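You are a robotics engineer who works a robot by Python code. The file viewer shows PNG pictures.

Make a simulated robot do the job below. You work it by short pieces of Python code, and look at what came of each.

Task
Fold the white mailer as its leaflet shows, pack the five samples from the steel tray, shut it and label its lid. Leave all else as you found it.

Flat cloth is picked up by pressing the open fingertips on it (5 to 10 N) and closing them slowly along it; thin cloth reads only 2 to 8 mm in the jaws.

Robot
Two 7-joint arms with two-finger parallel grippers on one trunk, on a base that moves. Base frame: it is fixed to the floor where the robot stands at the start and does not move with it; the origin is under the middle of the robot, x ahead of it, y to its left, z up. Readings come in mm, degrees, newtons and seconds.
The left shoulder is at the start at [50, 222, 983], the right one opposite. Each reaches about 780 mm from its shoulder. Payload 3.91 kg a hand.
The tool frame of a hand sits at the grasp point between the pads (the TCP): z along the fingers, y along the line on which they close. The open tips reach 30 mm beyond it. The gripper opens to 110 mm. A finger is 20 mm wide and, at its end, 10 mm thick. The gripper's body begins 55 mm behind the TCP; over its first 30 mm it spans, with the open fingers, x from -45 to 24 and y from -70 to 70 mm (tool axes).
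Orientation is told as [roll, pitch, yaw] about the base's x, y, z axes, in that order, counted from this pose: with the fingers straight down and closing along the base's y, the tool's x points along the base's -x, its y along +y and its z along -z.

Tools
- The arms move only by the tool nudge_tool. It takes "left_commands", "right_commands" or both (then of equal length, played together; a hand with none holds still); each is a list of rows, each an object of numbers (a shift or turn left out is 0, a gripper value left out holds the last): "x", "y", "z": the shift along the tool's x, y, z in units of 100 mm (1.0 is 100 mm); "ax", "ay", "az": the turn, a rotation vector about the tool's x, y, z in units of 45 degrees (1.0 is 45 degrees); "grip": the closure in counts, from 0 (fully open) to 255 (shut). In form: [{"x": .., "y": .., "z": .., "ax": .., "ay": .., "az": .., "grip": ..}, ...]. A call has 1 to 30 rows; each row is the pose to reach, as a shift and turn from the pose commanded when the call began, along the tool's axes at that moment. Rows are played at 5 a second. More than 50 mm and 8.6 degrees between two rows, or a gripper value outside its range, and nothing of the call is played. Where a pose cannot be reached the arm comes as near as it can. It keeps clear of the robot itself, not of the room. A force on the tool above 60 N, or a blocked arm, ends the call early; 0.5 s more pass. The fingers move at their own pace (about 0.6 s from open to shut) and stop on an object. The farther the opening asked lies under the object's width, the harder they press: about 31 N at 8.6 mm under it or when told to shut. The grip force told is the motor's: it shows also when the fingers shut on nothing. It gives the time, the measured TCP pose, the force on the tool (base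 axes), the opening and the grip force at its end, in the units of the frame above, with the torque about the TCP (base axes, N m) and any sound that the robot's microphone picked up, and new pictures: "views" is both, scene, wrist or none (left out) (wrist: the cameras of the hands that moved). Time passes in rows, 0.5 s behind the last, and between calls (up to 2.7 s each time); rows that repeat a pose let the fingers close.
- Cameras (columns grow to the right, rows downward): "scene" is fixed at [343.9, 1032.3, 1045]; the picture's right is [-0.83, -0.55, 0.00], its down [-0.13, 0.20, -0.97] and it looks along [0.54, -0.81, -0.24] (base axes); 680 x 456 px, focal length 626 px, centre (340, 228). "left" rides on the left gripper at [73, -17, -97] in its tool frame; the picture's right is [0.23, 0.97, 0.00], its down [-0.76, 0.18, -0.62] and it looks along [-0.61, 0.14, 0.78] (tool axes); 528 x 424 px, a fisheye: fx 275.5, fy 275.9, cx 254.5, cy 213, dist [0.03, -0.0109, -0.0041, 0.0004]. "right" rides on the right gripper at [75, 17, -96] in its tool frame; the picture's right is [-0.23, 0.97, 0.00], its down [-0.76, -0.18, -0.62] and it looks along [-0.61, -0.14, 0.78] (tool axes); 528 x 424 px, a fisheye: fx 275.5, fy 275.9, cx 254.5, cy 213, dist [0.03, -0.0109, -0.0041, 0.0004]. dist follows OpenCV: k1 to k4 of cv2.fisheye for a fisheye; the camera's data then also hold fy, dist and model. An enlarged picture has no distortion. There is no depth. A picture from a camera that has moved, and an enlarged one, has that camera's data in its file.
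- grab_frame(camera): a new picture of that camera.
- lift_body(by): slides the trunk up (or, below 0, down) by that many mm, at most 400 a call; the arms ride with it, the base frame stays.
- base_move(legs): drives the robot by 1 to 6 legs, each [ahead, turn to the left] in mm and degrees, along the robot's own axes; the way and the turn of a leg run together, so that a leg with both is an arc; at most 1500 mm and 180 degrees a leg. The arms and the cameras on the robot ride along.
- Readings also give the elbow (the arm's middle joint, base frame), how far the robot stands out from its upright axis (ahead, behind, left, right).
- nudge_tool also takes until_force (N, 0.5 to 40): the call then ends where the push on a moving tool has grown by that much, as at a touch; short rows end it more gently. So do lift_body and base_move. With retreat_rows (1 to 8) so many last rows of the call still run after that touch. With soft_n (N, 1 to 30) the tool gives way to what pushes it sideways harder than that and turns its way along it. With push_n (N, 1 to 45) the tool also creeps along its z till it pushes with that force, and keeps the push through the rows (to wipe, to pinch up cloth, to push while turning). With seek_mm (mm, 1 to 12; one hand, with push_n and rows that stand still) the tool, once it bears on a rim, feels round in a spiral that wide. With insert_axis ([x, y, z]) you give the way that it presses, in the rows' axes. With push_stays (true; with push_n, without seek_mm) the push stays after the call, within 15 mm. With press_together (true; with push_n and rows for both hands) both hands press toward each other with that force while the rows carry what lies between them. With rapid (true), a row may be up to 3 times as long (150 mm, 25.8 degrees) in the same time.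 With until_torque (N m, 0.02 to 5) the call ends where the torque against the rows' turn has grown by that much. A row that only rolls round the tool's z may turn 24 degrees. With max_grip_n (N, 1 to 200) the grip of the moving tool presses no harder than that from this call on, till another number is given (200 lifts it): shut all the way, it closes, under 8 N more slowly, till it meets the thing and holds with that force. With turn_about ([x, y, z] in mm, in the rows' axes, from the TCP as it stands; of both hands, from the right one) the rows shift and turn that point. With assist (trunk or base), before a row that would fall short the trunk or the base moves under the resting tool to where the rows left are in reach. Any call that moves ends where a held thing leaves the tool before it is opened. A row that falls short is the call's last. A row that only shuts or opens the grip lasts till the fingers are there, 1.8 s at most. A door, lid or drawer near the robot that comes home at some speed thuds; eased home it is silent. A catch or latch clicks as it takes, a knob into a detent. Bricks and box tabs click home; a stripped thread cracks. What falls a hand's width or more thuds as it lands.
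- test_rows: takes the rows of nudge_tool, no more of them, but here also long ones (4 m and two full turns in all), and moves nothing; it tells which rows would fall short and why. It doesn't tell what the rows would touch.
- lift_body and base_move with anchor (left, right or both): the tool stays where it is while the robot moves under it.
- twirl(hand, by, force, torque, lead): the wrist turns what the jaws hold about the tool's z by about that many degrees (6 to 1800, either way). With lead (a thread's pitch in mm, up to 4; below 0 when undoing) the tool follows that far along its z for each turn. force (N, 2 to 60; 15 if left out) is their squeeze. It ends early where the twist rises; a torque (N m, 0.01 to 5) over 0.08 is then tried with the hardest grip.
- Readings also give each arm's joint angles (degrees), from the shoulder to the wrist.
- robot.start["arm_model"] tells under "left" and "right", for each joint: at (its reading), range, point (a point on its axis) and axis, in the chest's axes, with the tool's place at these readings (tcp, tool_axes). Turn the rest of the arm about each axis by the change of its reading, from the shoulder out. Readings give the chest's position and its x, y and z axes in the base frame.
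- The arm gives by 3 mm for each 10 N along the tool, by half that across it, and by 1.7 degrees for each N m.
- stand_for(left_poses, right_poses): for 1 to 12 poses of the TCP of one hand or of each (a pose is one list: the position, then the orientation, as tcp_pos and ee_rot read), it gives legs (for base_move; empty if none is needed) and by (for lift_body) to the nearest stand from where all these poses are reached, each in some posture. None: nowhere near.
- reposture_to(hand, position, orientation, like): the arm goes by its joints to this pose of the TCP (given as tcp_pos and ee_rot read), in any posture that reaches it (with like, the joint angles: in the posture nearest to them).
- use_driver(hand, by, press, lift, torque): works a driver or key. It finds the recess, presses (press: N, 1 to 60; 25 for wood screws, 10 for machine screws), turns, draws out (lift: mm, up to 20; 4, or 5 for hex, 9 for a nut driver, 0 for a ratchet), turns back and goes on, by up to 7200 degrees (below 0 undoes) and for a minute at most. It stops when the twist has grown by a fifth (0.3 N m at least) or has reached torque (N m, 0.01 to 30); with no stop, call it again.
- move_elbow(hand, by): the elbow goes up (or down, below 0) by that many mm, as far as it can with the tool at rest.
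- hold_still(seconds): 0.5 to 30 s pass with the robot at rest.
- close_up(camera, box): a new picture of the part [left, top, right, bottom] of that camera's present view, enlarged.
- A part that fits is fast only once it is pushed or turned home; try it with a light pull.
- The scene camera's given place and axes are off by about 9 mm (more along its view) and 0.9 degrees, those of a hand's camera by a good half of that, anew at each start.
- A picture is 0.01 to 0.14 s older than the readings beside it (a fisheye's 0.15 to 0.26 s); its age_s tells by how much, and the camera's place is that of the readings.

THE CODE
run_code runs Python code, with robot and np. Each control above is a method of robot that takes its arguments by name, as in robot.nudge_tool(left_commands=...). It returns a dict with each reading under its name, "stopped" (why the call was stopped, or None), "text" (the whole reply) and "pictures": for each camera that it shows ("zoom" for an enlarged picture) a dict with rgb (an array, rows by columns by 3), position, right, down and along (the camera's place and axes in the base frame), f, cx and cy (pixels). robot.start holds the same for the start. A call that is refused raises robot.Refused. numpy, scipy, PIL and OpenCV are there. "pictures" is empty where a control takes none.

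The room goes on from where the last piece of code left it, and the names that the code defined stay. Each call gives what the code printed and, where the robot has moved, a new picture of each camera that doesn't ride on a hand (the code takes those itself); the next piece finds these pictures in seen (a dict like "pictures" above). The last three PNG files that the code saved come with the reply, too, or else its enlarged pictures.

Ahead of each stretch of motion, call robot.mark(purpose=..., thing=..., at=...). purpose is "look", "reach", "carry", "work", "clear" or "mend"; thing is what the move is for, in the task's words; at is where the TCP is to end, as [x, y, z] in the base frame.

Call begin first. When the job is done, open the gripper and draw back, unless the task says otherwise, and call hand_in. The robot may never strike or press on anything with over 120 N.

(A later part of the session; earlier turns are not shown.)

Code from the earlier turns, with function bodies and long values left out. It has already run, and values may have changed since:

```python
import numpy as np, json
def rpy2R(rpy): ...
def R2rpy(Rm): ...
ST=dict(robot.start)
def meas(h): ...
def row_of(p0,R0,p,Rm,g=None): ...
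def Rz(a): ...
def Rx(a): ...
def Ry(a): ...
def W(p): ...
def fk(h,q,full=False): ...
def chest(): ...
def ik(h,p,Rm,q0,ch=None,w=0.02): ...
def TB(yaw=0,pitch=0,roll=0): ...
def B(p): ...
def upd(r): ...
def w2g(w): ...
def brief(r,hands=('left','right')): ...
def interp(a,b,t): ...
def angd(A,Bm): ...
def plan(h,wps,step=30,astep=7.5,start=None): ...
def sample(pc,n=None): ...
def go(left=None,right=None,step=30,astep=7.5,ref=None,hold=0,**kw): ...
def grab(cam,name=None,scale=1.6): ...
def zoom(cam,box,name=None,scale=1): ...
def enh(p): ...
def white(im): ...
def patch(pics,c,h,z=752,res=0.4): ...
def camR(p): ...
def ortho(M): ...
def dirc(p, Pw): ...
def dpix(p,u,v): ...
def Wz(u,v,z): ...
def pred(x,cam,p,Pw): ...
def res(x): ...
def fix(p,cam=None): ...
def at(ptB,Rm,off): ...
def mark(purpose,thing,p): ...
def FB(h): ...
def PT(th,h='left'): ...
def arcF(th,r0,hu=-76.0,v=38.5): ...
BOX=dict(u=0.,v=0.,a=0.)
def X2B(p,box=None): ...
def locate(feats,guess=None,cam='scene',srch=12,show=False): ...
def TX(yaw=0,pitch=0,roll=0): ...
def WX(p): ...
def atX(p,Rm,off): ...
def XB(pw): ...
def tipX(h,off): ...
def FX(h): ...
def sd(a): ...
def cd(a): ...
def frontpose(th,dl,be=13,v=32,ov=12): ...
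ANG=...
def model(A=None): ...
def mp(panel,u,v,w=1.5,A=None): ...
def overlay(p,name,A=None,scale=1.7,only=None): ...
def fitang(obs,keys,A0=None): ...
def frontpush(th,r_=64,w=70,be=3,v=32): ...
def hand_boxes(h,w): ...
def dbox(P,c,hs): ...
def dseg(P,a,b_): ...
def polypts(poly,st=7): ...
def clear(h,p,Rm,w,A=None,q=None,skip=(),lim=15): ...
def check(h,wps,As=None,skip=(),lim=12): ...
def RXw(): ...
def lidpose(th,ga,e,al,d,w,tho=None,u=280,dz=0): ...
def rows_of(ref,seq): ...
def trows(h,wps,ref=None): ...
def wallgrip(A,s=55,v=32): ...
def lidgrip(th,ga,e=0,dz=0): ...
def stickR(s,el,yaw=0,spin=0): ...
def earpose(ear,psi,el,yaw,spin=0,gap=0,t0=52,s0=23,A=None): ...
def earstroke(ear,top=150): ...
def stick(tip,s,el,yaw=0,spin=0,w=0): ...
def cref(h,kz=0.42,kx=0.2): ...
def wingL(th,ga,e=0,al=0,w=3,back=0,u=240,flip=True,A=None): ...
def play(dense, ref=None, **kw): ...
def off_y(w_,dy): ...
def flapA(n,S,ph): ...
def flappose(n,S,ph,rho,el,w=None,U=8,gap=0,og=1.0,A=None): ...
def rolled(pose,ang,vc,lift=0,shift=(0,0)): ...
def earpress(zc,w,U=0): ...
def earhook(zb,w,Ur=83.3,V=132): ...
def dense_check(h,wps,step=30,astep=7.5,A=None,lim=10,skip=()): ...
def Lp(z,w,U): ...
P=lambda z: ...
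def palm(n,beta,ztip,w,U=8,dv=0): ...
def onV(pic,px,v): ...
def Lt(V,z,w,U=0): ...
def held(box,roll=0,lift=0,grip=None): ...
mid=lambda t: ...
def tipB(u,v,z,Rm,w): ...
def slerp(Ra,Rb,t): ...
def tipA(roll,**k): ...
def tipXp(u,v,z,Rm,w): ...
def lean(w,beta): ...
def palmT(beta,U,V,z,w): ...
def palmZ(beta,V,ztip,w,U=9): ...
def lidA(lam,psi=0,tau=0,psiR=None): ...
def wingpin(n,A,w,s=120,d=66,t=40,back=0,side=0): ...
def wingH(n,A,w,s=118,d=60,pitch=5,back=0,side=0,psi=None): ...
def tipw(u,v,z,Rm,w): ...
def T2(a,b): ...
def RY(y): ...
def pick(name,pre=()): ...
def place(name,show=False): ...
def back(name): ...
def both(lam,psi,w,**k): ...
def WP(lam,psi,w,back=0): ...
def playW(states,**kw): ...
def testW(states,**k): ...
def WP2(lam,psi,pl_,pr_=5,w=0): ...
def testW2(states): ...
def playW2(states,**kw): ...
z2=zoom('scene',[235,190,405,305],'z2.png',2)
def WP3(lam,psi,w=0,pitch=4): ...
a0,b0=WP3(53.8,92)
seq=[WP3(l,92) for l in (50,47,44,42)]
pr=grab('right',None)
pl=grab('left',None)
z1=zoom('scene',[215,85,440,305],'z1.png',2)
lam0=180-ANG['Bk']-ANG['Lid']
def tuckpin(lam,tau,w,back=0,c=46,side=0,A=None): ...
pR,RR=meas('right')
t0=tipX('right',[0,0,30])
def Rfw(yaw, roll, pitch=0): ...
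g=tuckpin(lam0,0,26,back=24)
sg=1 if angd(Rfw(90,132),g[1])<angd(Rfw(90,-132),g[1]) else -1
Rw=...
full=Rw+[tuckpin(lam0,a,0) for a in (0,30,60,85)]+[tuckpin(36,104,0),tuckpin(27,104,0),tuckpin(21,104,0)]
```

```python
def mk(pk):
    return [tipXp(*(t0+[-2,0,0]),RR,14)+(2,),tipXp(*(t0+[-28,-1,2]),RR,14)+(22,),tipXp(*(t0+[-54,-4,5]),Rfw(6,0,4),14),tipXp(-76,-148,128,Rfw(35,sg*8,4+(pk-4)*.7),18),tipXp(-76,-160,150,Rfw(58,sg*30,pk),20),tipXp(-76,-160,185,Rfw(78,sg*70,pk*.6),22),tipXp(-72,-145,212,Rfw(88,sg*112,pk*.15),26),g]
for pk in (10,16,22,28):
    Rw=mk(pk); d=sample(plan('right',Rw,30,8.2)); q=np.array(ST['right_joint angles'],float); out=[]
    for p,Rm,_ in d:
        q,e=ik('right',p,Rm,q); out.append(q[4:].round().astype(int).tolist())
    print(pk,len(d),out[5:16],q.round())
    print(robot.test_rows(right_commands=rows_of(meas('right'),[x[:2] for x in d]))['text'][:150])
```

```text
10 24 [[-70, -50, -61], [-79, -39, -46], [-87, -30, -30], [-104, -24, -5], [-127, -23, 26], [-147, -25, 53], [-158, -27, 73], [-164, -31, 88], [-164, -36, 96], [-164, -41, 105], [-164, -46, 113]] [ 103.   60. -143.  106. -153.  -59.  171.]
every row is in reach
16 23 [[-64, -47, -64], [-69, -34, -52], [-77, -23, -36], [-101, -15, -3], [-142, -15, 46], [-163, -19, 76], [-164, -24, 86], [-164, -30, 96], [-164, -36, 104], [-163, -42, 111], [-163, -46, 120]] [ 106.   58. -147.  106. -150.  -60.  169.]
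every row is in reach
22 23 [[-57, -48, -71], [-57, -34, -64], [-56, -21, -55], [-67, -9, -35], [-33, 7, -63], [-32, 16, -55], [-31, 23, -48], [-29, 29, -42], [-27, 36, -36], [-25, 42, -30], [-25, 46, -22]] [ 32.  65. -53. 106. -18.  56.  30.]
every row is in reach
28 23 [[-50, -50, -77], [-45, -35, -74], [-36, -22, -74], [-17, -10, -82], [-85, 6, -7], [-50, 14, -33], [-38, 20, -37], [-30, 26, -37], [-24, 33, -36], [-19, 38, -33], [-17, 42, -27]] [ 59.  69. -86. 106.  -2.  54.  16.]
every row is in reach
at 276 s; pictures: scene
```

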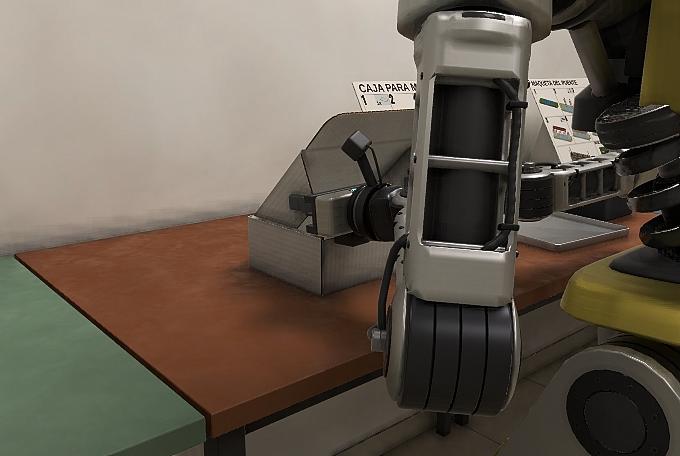

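```python
Rw=mk(24); dense_check('right',Rw[:5],step=30,astep=8.2,lim=10)
d=sample(plan('right',Rw,30,8.2)); pLm=meas('left')
d=[(pR,RR,w2g(14))]+d
mark('reach','mailer: tuck flap of the lid',g[0])
r=play({'right':d[:14],'left':[(pLm[0],pLm[1],w2g(0))]*14},ref={'right':cref('right')},max_grip_n=200)
print(B(ST['right_elbow']))
print(robot.test_rows(right_commands=rows_of(meas('right'),[x[:2] for x in d[14:]]+[w[:2] for w in full[7:]]))['text'][:250])
```

```text
0 [ -49. -112.  117.] w13 [ 24.  38. -84. 122. -59. -83. -85.] e0 {'f+:WR': 4, 'f-:WR': 6}
1 [ -68. -113.  119.] w14 [ 22.  39. -86. 124. -61. -85. -86.] e0 {'f+:WR': 6, 'f-:WR': 5}
2 [ -92. -117.  121.] w14 [ 21.  44. -89. 128. -65. -82. -85.] e0 {'f+:WR': 10, 'f-:WR': 5}
3 [-101. -127.  124.] w15 [ 23.  51. -91. 132. -63. -75. -82.] e0 {}
4 [-101. -137.  128.] w16 [ 26.  59. -91. 136. -59. -65. -79.] e0 {}
5 [-100. -148.  132.] w17 [ 29.  67. -90. 138. -55. -54. -75.] e0 {}
6 [-100. -158.  135.] w17 [ 32.  74. -89. 139. -53. -41. -70.] e0 {}
7 [ -98. -167.  140.] w18 [ 35.  80. -87. 138. -51. -28. -64.] e0 {}
8 [ -96. -172.  148.] w19 [ 38.  83. -84. 137. -48. -16. -58.] e0 {}
9 [ -93. -178.  155.] w19 [ 35.  85. -75. 134. -52.  -4. -46.] e0 {}
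10 [ -91. -183.  162.] w20 [ 31.  86. -66. 131. -34.   8. -57.] e0 {}
t=279.8 stopped=None
 right B=[ -30.7 -235.9  180.8] rpy=[-65.3  33.5 176.1] F=[ 0.8  0.1 -0.1] M=[ 0.02 -0.04  0.  ] w=21.1 gf=0.0 q=[ 32.  84. -60. 123. -27.  28. -41.]
 left B=[  4.   65.1 119.6] rpy=[  21.6   85.5 -155.8] F=[-0.8 -1.   3.9] M=[ 0.21 -0.26 -0.07] w=2.1 gf=30.9 q=[-16.  19. -40. 122. 107.  48.  77.]
 # left joints allow a turn about the tool's z of: [300.0, 0.0]
 # right joints allow a turn about the tool's z of: [220.0, -160.0]
 # stops so far: 1
[-299.2 -567.6  353.1]
every row is in reach
at 280 s; pictures: scene
```

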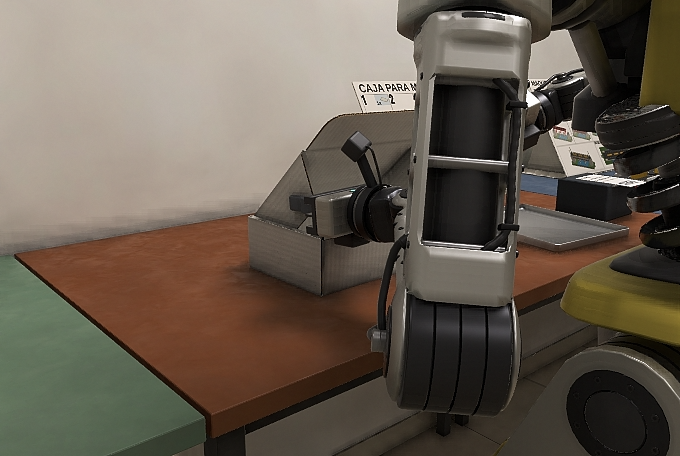

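```python
r=play({'right':d[14:]})
pr=grab('right','r_now.png',2); pr['scale']=2; overlay(pr,'ovr.png',scale=2)
pl=grab('left',None); pl['scale']=2; overlay(pl,'ovl.png',scale=2)
```

```text
t=282.2 stopped=None
 right B=[ -13.6 -199.3  217.9] rpy=[ -89.9  -42.5 -179.2] F=[1.  0.5 0. ] M=[0.   0.   0.01] w=25.7 gf=0.1 q=[ 42.  68. -66. 106. -11.  54.  24.]
 # right joints allow a turn about the tool's z of: [180.0, -240.0]
 # stops so far: 1
at 282 s; pictures: scene, r_now.png, ovr.png, ovl.png
```

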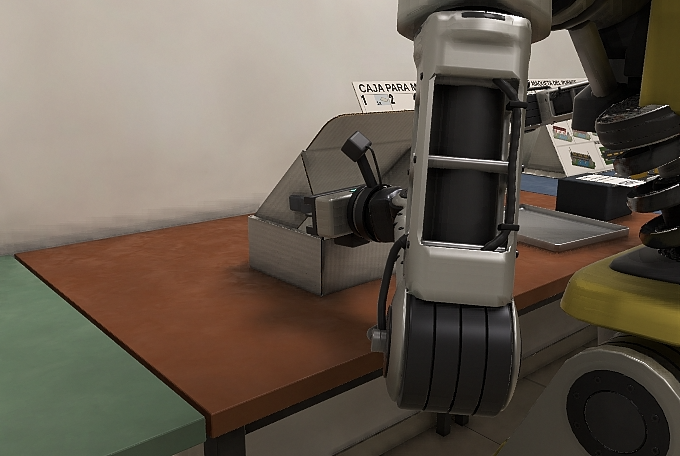

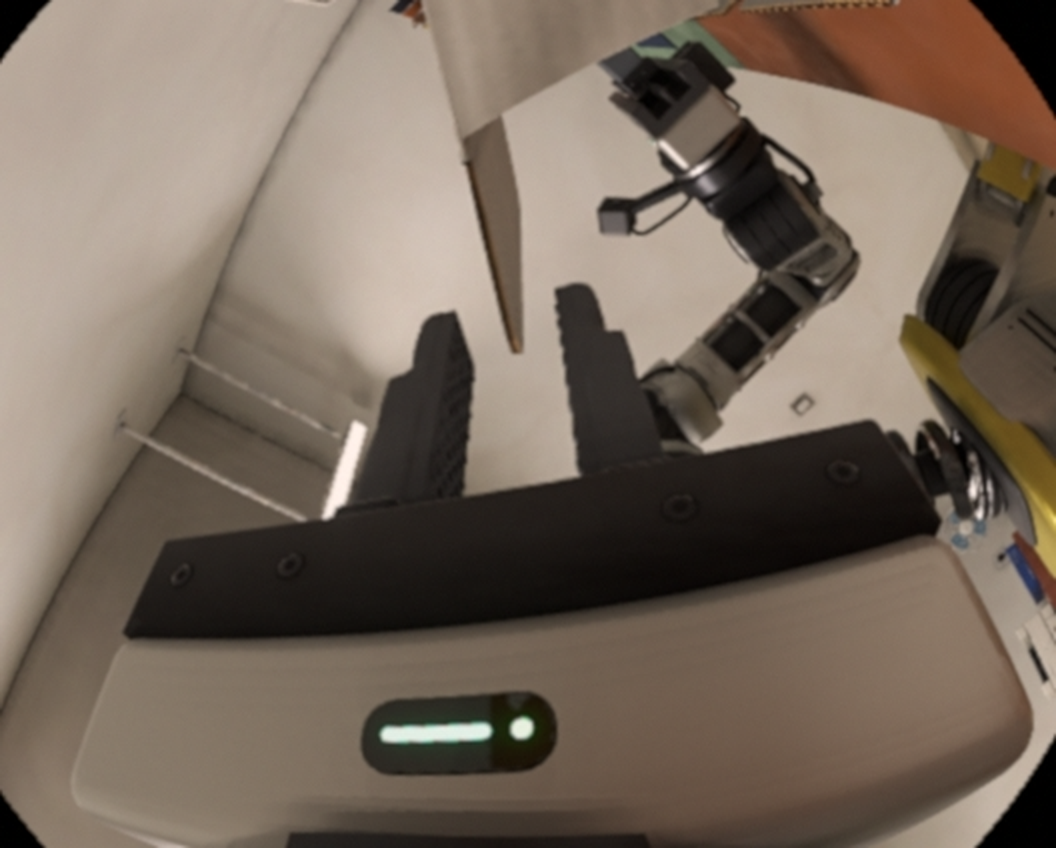

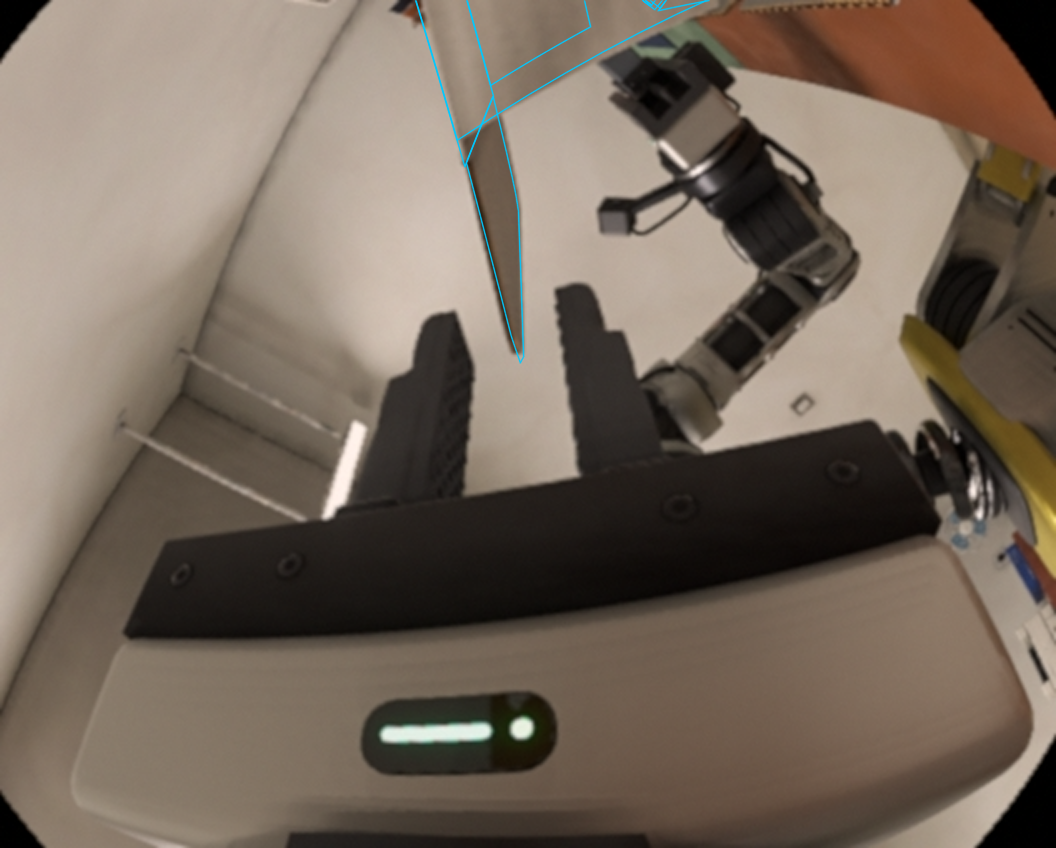

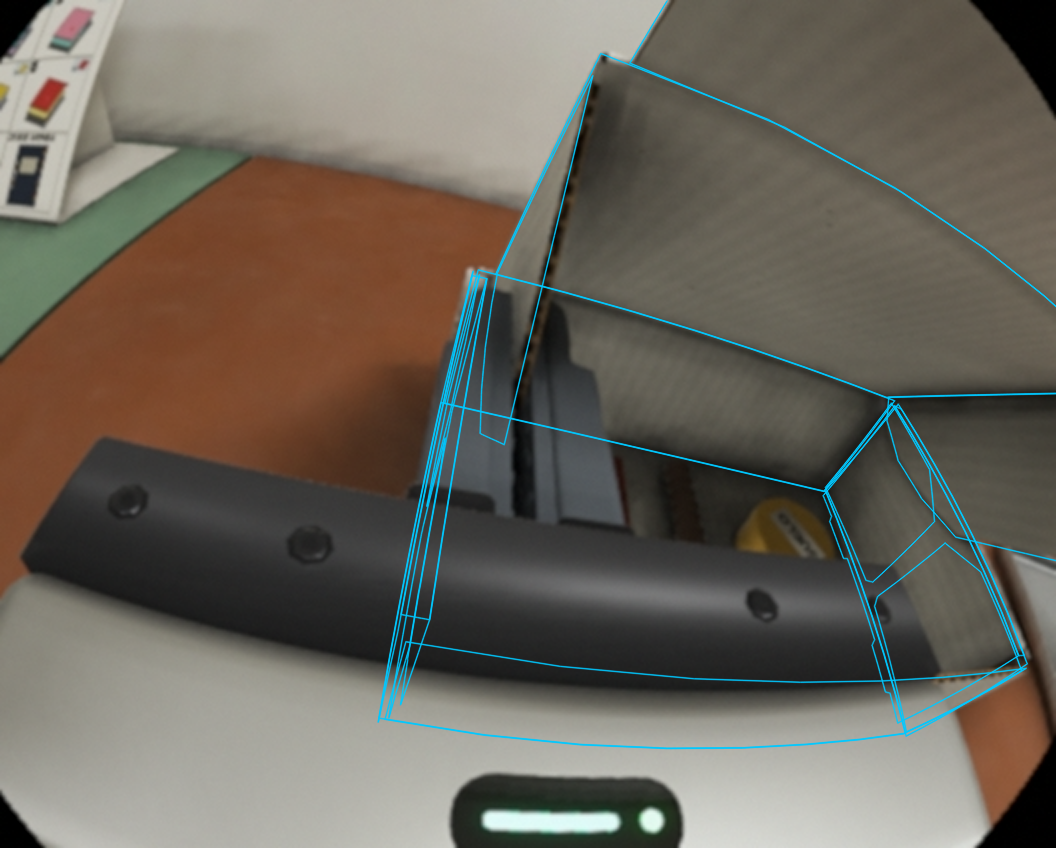

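```python
pL,RL=meas('left')
for tau in (20,35,50,65,75,82,88,94): print(tau,{k:v for k,v in clear('left',pL,RL,3,lidA(lam0,92,tau),None,lim=20).items() if 'Tk' in k})
for lam,tau in ((lam0,82),(36,102),(27,103),(21,102)):
    w=tuckpin(lam,tau,3); print(lam,tau,clear('right',w[0],w[1],3,lidA(lam,90,tau),None,skip=('Tk',),lim=8),mp('Tk',394.3,0,0,lidA(lam,90,tau)).round(1))
seq=[tuckpin(lam0,0,26,14),tuckpin(lam0,0,20,4),tuckpin(lam0,0,14,0),tuckpin(lam0,0,14,0),tuckpin(lam0,0,0,0),tuckpin(lam0,0,0,0)]
r=play({'right':[(a,b,w2g(c)) for a,b,c in seq]})
pr=grab('right',None); pr['scale']=2; overlay(pr,'ovr.png',scale=2)
```

```text
20 {}
35 {'cam:Tk': 18}
50 {'cam:Tk': 19}
65 {'body:Tk': 9}
75 {'f+:Tk': 14, 'f-:Tk': 20, 'body:Tk': -1}
82 {'f+:Tk': 8, 'f-:Tk': 15, 'body:Tk': 5}
88 {'f+:Tk': 3, 'f-:Tk': 12, 'body:Tk': 10}
94 {'f+:Tk': -1, 'f-:Tk': 10, 'body:Tk': 16}
42.55627390597053 82 {} [-90.6   0.  143. ]
36 102 {'f+:WR': -1} [-75.9   0.  107.8]
27 103 {'f+:WR': -2} [-77.1   0.   81.9]
21 102 {'f-:F': 2, 'f+:WR': -1, 'f+:eFR': 0, 'f-:eFR': 3, 'f+:SR': -2, 'f-:SR': 0, 'f+:rR': -2, 'f-:rR': 1, 'f+:IR': -1, 'f-:IR': 1} [-77.7   0.   65.1]
t=283.5 stopped=None
 right B=[ -15.1 -175.9  219.7] rpy=[ -90.   -42.4 -179. ] F=[0.3 0.2 0.9] M=[-0.03  0.    0.02] w=1.9 gf=31.1 q=[ 45.  66. -69. 108. -12.  50.  24.]
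 # right joints allow a turn about the tool's z of: [180.0, -240.0]
 # stops so far: 1
at 284 s; pictures: scene, ovr.png
```

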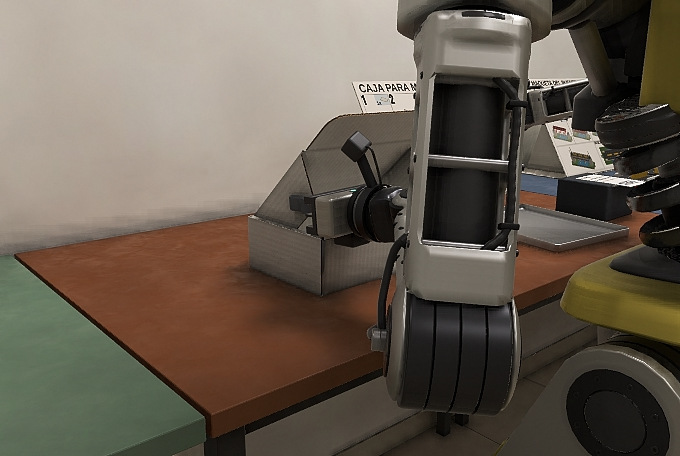

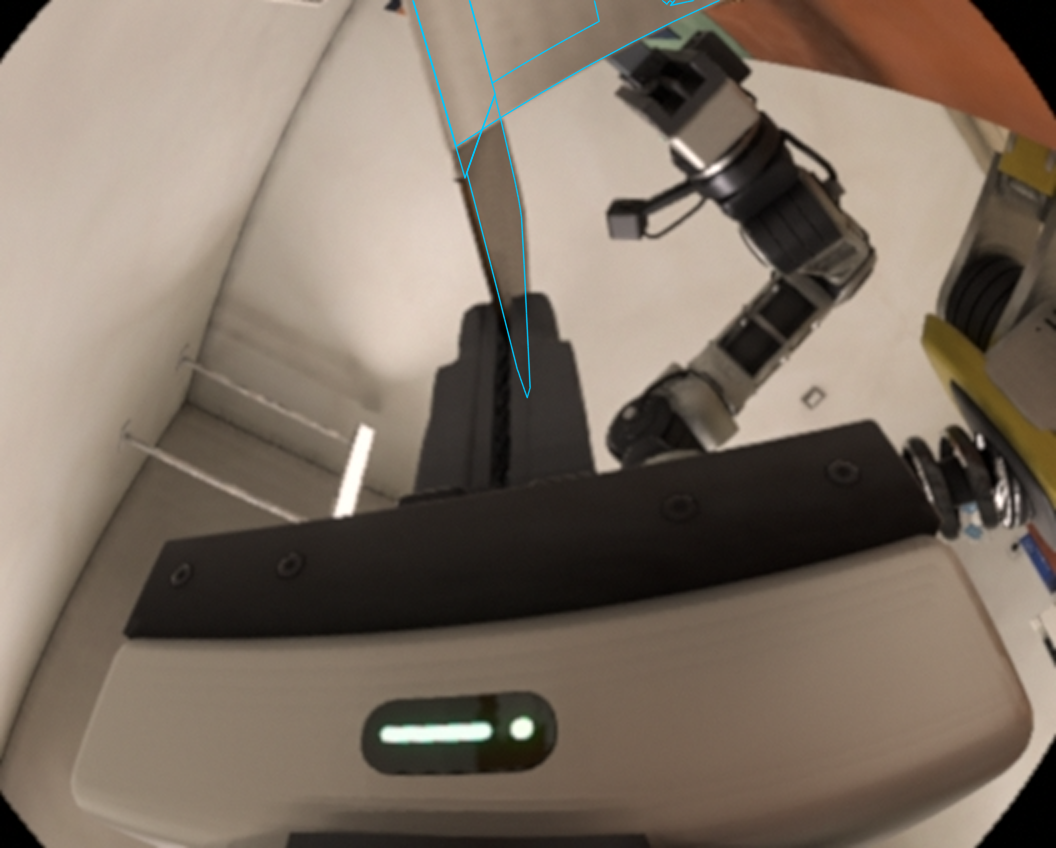

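```python
seq=[tuckpin(lam0+0.2,t,0) for t in (3,8,14,20,26,32,38,44,50,56,61)]
mark('work','mailer: fold the tuck flap in',seq[-1][0])
r=play({'right':[(a,b,w2g(c)) for a,b,c in seq]})
brief(r,('left',))
ANG.update(lidA(lam0,91,61))
pr=grab('right',None); pr['scale']=2; overlay(pr,'ovr.png',scale=2)
z1=zoom('scene',[215,85,440,305],None,2); overlay(z1,'ov.png',scale=2)
```

```text
t=286.3 stopped=None
 right B=[ -25.1 -174.2  174.8] rpy=[ -90.1   17.7 -178.6] F=[-0.5  0.5 -0.1] M=[-0.09  0.36  0.22] w=2.0 gf=30.7 q=[ 29.  60. -56. 104. -21.  54. -35.]
 # right joints allow a turn about the tool's z of: [250.0, -170.0]
 # stops so far: 1
t=286.3 stopped=None
 left B=[  4.4  65.6 119.6] rpy=[  22.5   85.4 -154.7] F=[ 0.4 -1.   3.9] M=[ 0.21 -0.14 -0.04] w=2.1 gf=31.0 q=[-16.  19. -40. 122. 107.  48.  77.]
 # right joints allow a turn about the tool's z of: [250.0, -170.0]
 # stops so far: 1
at 286 s; pictures: scene, ovr.png, ov.png
```

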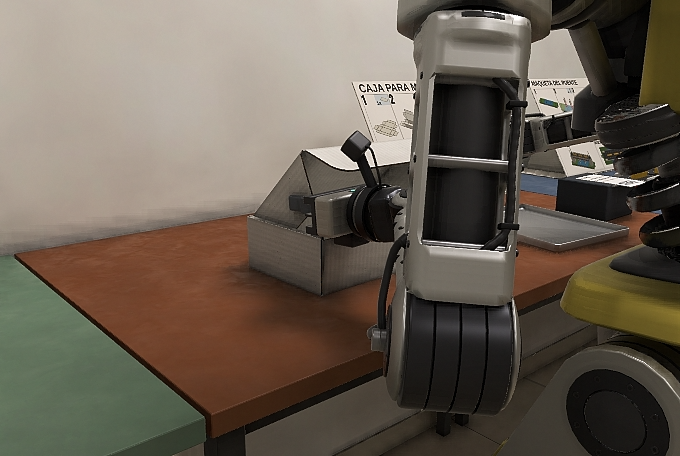

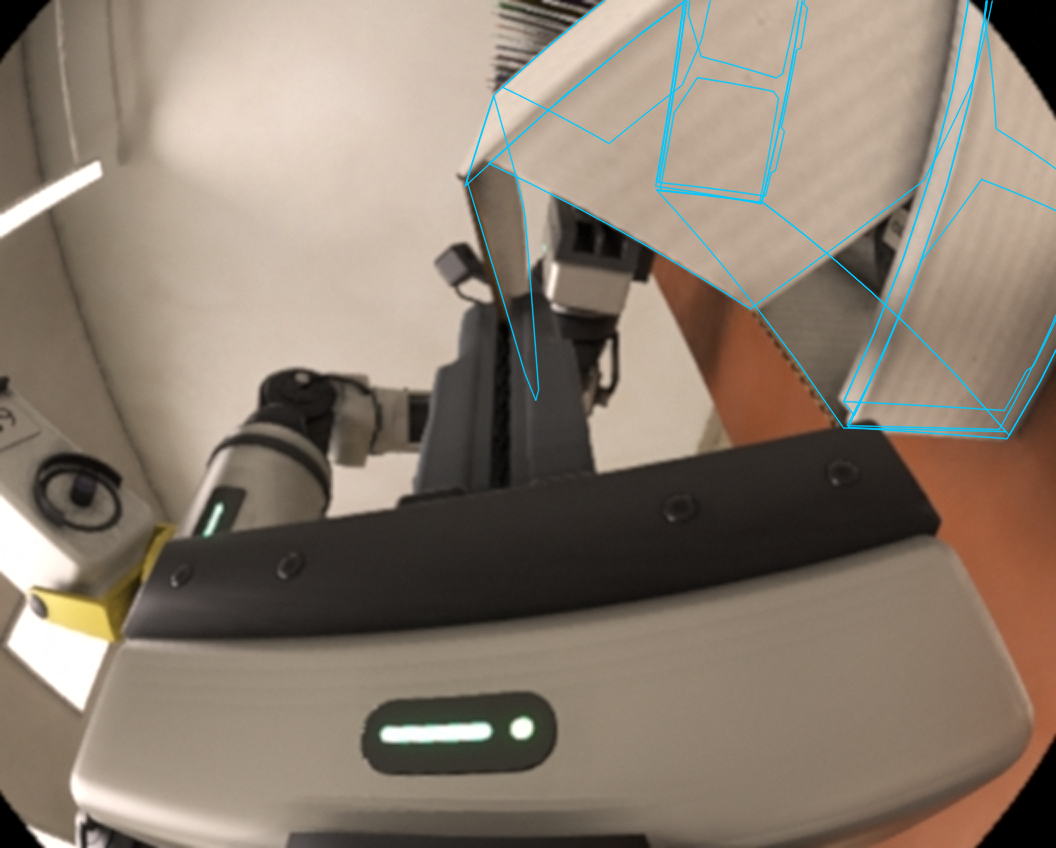

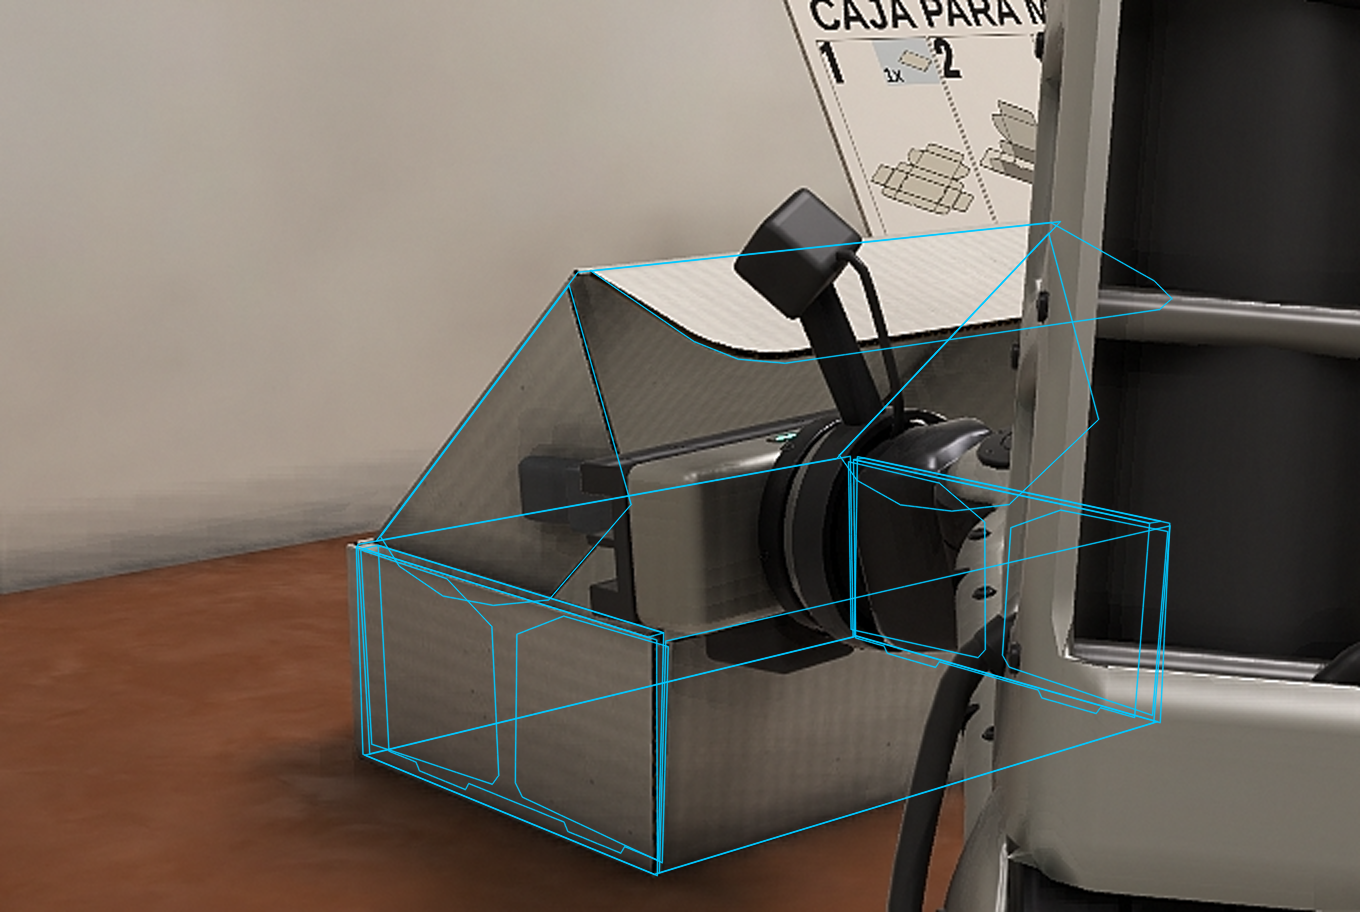

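```python
pL,RL=meas('left'); t0=tipX('left',[0,0,30]); print(t0,angd(Rfw(0,0,4),RL))
def mkL(p3,p4):
    return [tipXp(*(t0+[-28,1,2]),RL,14)+(22,),tipXp(*(t0+[-54,4,4]),Rfw(-6,0,4),14),tipXp(-78,150,128,Rfw(-35,0,p3),8),tipXp(-68,165,150,Rfw(-62,0,p4),0),tipXp(-40,150,180,Rfw(-82,0,25),0)]
for p3,p4 in ((0,5),(5,12),(-5,0),(10,18)):
    Lw=mkL(p3,p4); d=sample(plan('left',Lw,30,8.2)); q=np.array(ST['left_joint angles'],float); out=[]
    for p,Rm,_ in d:
        q,e=ik('left',p,Rm,q); out.append(q[4:].round().astype(int).tolist())
    print(p3,p4,len(d),out[2:],q.round())
    print(robot.test_rows(left_commands=rows_of(meas('left'),[x[:2] for x in d]))['text'][:150])
dense_check('left',mkL(0,5),step=30,astep=8.2,lim=12,A=lidA(lam0,91,58))
```

```text
[-13.4 115.6 117.4] 2.484243361325726
0 5 13 [[102, 40, 88], [99, 34, 100], [89, 31, 117], [76, 32, 138], [66, 29, 154], [54, 30, 172], [61, 42, 172], [60, 36, 172], [62, 25, 172], [66, 14, 172], [71, 3, 172]] [ 115.   71. -147.  130.   71.    3.  172.]
left hand would fall short: row 9, 10, 11, 12, 13 (row 9: joint 7 at its end (1 is at the shoulder); short by 4.0 mm and 3.0 degrees; another posture 
5 12 13 [[104, 41, 85], [105, 35, 92], [102, 28, 104], [90, 25, 123], [80, 23, 140], [65, 21, 162], [63, 30, 172], [62, 27, 172], [63, 19, 172], [67, 11, 172], [71, 3, 172]] [ 115.   71. -147.  130.   71.    3.  172.]
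left hand would fall short: row 10, 11, 12, 13 (row 10: joint 3, 7 at its end (1 is at the shoulder); short by 11.0 mm and 7.0 degrees; another postur
-5 0 14 [[101, 41, 89], [94, 36, 103], [84, 35, 121], [71, 37, 139], [63, 36, 154], [52, 35, 169], [59, 47, 172], [60, 49, 172], [60, 38, 172], [61, 27, 172], [65, 15, 172], [71, 3, 172]] [ 115.   71. -147.  130.   71.    3.  172.]
left hand would fall short: row 10, 11, 12, 13, 14 (row 10: joint 7 at its end (1 is at the shoulder); short by 9.0 mm and 6.0 degrees; another postur
10 18 12 [[107, 41, 84], [112, 34, 88], [113, 27, 96], [107, 17, 108], [108, 1, 111], [114, -13, 109], [120, -25, 107], [121, -35, 109], [119, -46, 113], [118, -59, 116]] [ 12.  61. -19. 114. 118. -59. 116.]
left hand would fall short: row 9, 10, 11, 12 (row 9: joint 7 at its end (1 is at the shoulder); short by 8.0 mm and 6.0 degrees; another posture of t
0 [-65. 116. 121.] w11 [-19.  20. -41. 125. 104.  49.  78.] e0 {'f+:WL': 1, 'f-:WL': 6}
1 [-89. 121. 123.] w14 [-23.  27. -41. 129. 103.  46.  81.] e0 {'f+:WL': 2, 'f-:WL': 11}
2 [-98. 131. 124.] w13 [-25.  36. -39. 131. 102.  40.  88.] e0 {}
3 [-100.  143.  126.] w11 [-26.  45. -36. 131.  99.  34. 100.] e0 {}
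4 [-101.  155.  127.] w10 [-24.  55. -36. 130.  89.  31. 117.] e0 {}
5 [-103.  167.  128.] w8 [-20.  65. -39. 128.  76.  32. 138.] e0 {}
6 [-97. 174. 135.] w6 [-14.  72. -42. 127.  66.  29. 154.] e0 {}
7 [-91. 181. 142.] w3 [  2.  79. -54. 124.  54.  30. 172.] e0 {}
8 [-85. 188. 149.] w1 [  90.   76. -147.  122.   61.   42.  172.] e7 {}
9 [-76. 189. 159.] w0 [  94.   76. -147.  123.   60.   36.  172.] e25 {}
10 [-65. 185. 170.] w0 [ 101.   76. -147.  126.   62.   25.  172.] e39 {}
11 [-55. 181. 181.] w0 [ 107.   75. -147.  128.   66.   14.  172.] e53 {}
12 [-44. 177. 193.] w0 [ 115.   71. -147.  130.   71.    3.  172.] e65 {}
at 286 s; pictures: scene
```

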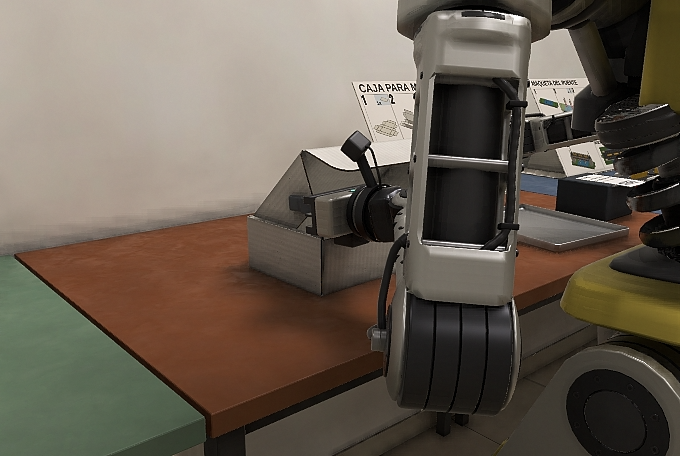

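```python
import inspect
grab('scene','s.png',1.5)
grab('left','l.png',1.5)
grab('right','r.png',1.5)
```

```text
at 286 s; pictures: s.png, l.png, r.png
```

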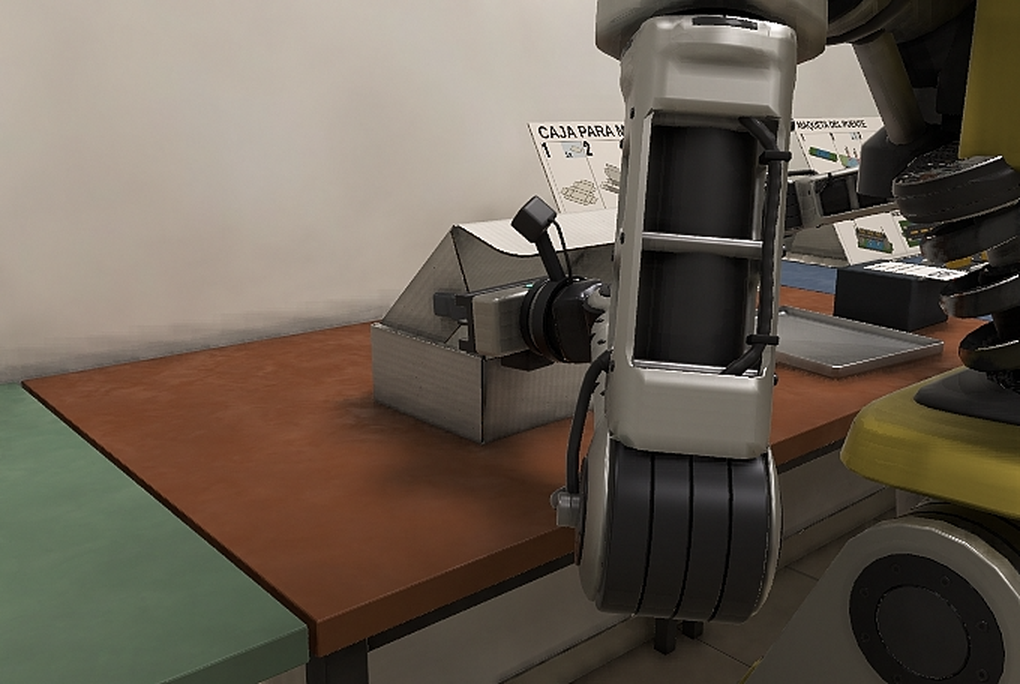

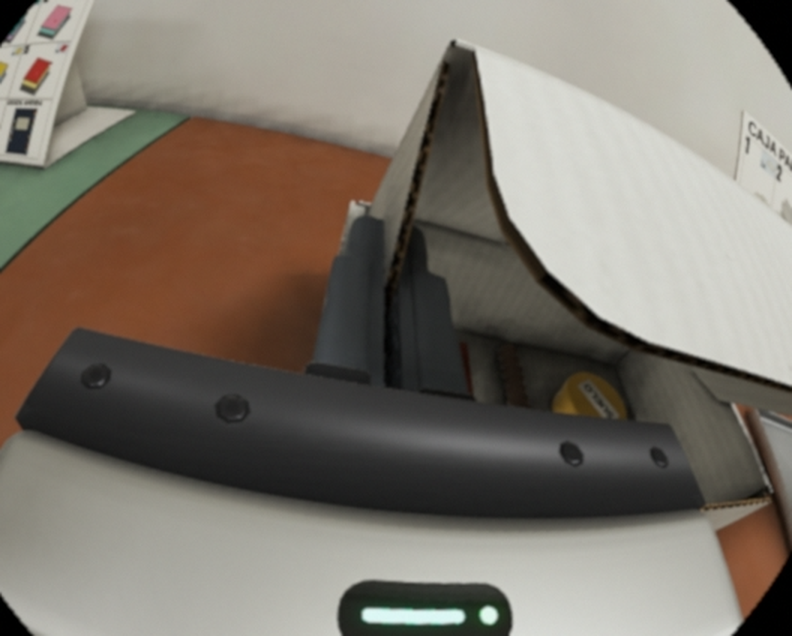

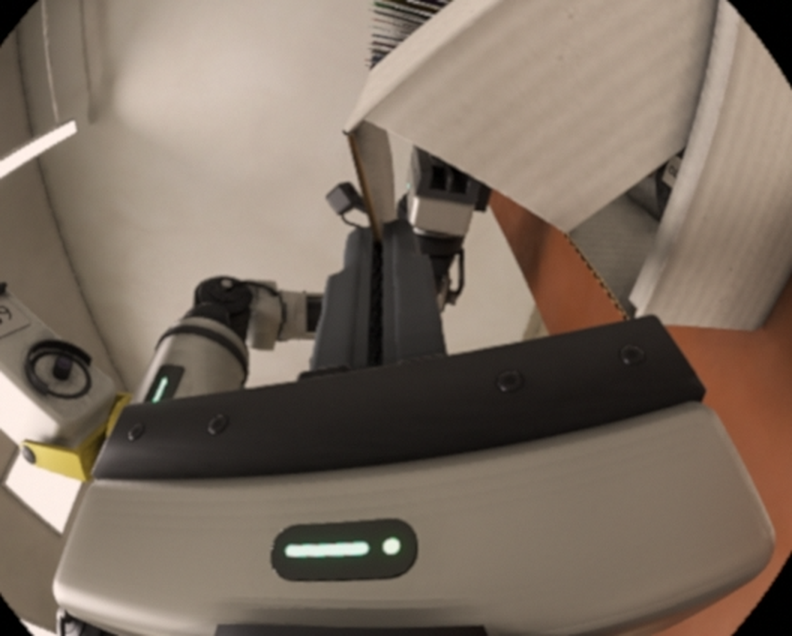

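```python
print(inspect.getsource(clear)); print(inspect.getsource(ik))
print(t0, tipX('left',[0,0,30]), ST['left_joint angles'], XB(np.array(ST['left_elbow'])) if 'left_elbow' in ST else [k for k in ST])
def lidpt(lam,s,v,h=0):
    l=np.radians(lam); return np.array([85.4-s*np.cos(l)+(1.5+h)*np.sin(l),v,79.6+s*np.sin(l)+(1.5+h)*np.cos(l)])
print(lidpt(22.5,128,70),lidpt(0,128,70))
for yaw,pit in [(-20,45),(-35,45),(-35,60),(0,50),(-50,50)]:
    wps=[tipXp(*(t0+[-28,1,2]),RL,14)+(22,),tipXp(*(t0+[-54,4,4]),Rfw(-4,0,4),14),tipXp(-75,160,135,Rfw(yaw*.5,0,pit*.45),8),tipXp(-55,160,165,Rfw(yaw,0,pit),0),tipXp(*lidpt(22.5,128,70,12),Rfw(yaw,0,pit),0),tipXp(*lidpt(0,128,70,3),Rfw(yaw,0,pit),0)]
    print('---',yaw,pit)
    dense_check('left',wps,A=lidA(42.6,92,60),lim=8)
    print(trows('left',sample(plan('left',wps)))[:600])
```

```text
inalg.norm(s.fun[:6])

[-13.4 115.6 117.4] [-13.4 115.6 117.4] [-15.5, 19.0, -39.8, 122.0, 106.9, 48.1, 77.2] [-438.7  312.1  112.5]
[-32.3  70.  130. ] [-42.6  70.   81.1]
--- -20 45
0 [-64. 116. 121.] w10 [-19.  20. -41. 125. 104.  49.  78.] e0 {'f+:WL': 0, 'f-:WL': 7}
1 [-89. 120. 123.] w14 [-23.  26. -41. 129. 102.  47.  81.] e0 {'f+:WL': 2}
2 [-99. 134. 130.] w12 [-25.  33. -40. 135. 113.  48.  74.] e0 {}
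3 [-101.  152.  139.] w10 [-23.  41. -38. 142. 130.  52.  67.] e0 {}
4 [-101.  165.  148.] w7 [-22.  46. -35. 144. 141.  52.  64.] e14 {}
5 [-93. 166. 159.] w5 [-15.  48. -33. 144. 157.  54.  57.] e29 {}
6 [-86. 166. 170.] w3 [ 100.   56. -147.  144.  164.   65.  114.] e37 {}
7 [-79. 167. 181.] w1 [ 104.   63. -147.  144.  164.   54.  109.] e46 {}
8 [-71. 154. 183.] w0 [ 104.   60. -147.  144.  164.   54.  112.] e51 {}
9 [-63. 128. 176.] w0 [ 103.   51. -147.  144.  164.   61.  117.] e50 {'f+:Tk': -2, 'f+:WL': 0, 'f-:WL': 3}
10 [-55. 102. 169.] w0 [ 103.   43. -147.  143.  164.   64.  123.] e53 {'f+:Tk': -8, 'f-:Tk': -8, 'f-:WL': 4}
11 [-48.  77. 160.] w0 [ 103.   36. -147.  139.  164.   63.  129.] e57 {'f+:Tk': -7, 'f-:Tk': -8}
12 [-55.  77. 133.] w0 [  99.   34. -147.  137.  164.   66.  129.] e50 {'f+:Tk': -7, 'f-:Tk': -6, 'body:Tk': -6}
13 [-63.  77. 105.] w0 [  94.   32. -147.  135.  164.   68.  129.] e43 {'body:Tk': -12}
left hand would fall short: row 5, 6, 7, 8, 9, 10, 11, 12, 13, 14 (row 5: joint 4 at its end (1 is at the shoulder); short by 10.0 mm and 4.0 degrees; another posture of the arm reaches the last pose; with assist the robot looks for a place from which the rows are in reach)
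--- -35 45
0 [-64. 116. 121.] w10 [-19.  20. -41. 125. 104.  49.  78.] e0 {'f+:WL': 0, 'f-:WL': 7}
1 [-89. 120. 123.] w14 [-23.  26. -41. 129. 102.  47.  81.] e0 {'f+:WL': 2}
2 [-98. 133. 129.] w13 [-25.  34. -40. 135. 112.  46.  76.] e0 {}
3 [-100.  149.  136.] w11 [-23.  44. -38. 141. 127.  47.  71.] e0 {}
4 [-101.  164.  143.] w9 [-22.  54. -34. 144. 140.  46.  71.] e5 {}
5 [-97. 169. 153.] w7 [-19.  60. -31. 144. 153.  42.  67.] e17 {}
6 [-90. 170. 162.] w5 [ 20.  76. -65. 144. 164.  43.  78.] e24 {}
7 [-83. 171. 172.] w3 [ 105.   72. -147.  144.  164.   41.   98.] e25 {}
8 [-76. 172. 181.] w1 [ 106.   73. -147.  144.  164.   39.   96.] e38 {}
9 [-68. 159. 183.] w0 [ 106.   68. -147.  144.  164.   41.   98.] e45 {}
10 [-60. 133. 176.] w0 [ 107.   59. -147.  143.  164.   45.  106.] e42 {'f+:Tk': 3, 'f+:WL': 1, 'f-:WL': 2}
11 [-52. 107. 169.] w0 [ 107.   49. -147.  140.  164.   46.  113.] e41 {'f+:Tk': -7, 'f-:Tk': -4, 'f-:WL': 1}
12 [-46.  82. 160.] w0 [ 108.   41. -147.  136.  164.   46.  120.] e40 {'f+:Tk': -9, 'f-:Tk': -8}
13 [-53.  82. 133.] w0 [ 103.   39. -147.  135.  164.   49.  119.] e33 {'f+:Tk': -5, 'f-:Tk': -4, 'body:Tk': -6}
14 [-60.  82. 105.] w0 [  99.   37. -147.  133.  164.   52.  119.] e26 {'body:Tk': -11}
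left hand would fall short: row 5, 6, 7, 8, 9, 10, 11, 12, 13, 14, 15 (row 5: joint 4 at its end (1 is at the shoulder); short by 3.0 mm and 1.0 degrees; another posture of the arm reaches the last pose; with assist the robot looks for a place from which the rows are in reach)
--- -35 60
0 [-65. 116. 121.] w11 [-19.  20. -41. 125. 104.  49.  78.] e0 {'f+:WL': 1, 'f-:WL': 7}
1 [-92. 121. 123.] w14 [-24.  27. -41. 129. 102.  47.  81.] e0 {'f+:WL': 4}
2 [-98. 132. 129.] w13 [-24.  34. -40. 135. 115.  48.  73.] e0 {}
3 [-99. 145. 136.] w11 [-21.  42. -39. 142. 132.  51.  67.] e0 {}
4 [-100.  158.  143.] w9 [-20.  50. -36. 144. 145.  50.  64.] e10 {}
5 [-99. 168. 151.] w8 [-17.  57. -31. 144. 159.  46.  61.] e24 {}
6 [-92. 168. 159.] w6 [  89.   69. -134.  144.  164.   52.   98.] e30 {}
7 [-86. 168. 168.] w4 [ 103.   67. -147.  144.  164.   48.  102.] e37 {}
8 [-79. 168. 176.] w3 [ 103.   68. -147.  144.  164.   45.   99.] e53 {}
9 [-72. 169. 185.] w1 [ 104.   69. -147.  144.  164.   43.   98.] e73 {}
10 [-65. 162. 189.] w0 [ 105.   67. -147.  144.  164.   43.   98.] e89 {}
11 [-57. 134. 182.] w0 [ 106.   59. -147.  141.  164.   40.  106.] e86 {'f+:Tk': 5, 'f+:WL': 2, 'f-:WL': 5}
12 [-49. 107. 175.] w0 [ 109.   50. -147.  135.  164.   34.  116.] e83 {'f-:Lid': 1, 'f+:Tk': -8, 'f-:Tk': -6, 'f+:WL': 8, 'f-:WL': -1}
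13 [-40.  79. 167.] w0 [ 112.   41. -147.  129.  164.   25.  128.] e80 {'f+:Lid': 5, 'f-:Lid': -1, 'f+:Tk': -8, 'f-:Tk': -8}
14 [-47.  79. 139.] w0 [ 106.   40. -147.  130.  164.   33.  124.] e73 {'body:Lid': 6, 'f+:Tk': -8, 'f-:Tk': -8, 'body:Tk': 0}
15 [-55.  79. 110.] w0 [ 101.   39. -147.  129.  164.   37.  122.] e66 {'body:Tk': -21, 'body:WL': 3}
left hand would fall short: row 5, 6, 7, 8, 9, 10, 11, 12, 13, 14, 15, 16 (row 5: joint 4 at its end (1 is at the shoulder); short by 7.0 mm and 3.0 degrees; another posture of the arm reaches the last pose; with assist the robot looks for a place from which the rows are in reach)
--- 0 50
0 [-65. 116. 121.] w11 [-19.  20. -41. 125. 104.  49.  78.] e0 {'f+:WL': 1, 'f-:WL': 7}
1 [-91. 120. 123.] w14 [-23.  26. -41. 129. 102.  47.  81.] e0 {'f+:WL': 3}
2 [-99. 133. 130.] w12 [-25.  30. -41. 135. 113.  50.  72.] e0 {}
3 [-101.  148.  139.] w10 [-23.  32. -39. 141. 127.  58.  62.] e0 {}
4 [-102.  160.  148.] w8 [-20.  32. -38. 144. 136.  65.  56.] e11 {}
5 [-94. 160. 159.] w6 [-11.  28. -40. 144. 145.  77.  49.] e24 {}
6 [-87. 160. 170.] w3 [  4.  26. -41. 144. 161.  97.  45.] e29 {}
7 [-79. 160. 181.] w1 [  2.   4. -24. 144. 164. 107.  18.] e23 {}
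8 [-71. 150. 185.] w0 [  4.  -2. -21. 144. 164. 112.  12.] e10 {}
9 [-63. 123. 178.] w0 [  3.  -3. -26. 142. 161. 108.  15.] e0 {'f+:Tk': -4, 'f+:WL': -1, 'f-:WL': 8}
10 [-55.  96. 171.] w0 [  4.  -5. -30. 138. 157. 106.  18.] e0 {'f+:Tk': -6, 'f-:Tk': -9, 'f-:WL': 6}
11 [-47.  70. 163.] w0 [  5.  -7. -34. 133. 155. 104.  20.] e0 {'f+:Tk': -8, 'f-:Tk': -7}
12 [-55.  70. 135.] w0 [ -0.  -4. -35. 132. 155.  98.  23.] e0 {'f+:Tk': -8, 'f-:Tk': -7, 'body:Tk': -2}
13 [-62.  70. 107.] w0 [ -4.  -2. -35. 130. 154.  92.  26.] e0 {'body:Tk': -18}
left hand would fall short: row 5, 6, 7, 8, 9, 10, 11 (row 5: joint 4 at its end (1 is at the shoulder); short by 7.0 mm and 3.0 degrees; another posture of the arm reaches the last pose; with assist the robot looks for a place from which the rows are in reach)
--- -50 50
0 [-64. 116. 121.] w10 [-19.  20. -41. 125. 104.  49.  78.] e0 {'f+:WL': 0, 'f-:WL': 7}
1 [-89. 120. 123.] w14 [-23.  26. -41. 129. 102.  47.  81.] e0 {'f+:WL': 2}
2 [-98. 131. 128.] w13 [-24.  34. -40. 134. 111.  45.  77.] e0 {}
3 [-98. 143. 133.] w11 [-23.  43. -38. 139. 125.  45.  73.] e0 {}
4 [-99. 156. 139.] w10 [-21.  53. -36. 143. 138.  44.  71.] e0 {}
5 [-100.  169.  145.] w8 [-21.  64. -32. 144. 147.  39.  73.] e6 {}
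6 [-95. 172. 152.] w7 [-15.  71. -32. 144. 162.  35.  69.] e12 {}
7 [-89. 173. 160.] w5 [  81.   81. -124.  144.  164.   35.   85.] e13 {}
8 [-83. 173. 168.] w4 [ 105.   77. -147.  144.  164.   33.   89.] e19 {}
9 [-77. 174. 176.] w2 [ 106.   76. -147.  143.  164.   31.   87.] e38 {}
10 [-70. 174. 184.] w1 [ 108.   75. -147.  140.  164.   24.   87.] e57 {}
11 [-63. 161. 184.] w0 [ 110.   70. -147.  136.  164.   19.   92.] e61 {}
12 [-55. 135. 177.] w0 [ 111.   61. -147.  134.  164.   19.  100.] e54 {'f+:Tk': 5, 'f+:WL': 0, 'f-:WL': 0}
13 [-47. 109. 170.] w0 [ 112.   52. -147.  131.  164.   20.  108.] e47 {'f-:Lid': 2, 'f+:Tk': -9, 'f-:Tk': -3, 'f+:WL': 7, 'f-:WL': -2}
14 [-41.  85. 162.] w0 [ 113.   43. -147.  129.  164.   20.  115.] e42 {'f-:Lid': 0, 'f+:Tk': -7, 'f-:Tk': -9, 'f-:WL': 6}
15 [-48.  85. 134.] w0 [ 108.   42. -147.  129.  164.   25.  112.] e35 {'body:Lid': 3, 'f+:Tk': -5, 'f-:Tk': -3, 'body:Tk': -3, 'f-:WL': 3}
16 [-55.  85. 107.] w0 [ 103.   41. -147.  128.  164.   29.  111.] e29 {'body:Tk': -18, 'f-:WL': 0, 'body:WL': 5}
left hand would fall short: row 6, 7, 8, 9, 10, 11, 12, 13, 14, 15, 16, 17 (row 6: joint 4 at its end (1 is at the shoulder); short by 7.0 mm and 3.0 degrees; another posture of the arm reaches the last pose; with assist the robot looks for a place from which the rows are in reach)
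at 286 s; pictures: scene
```

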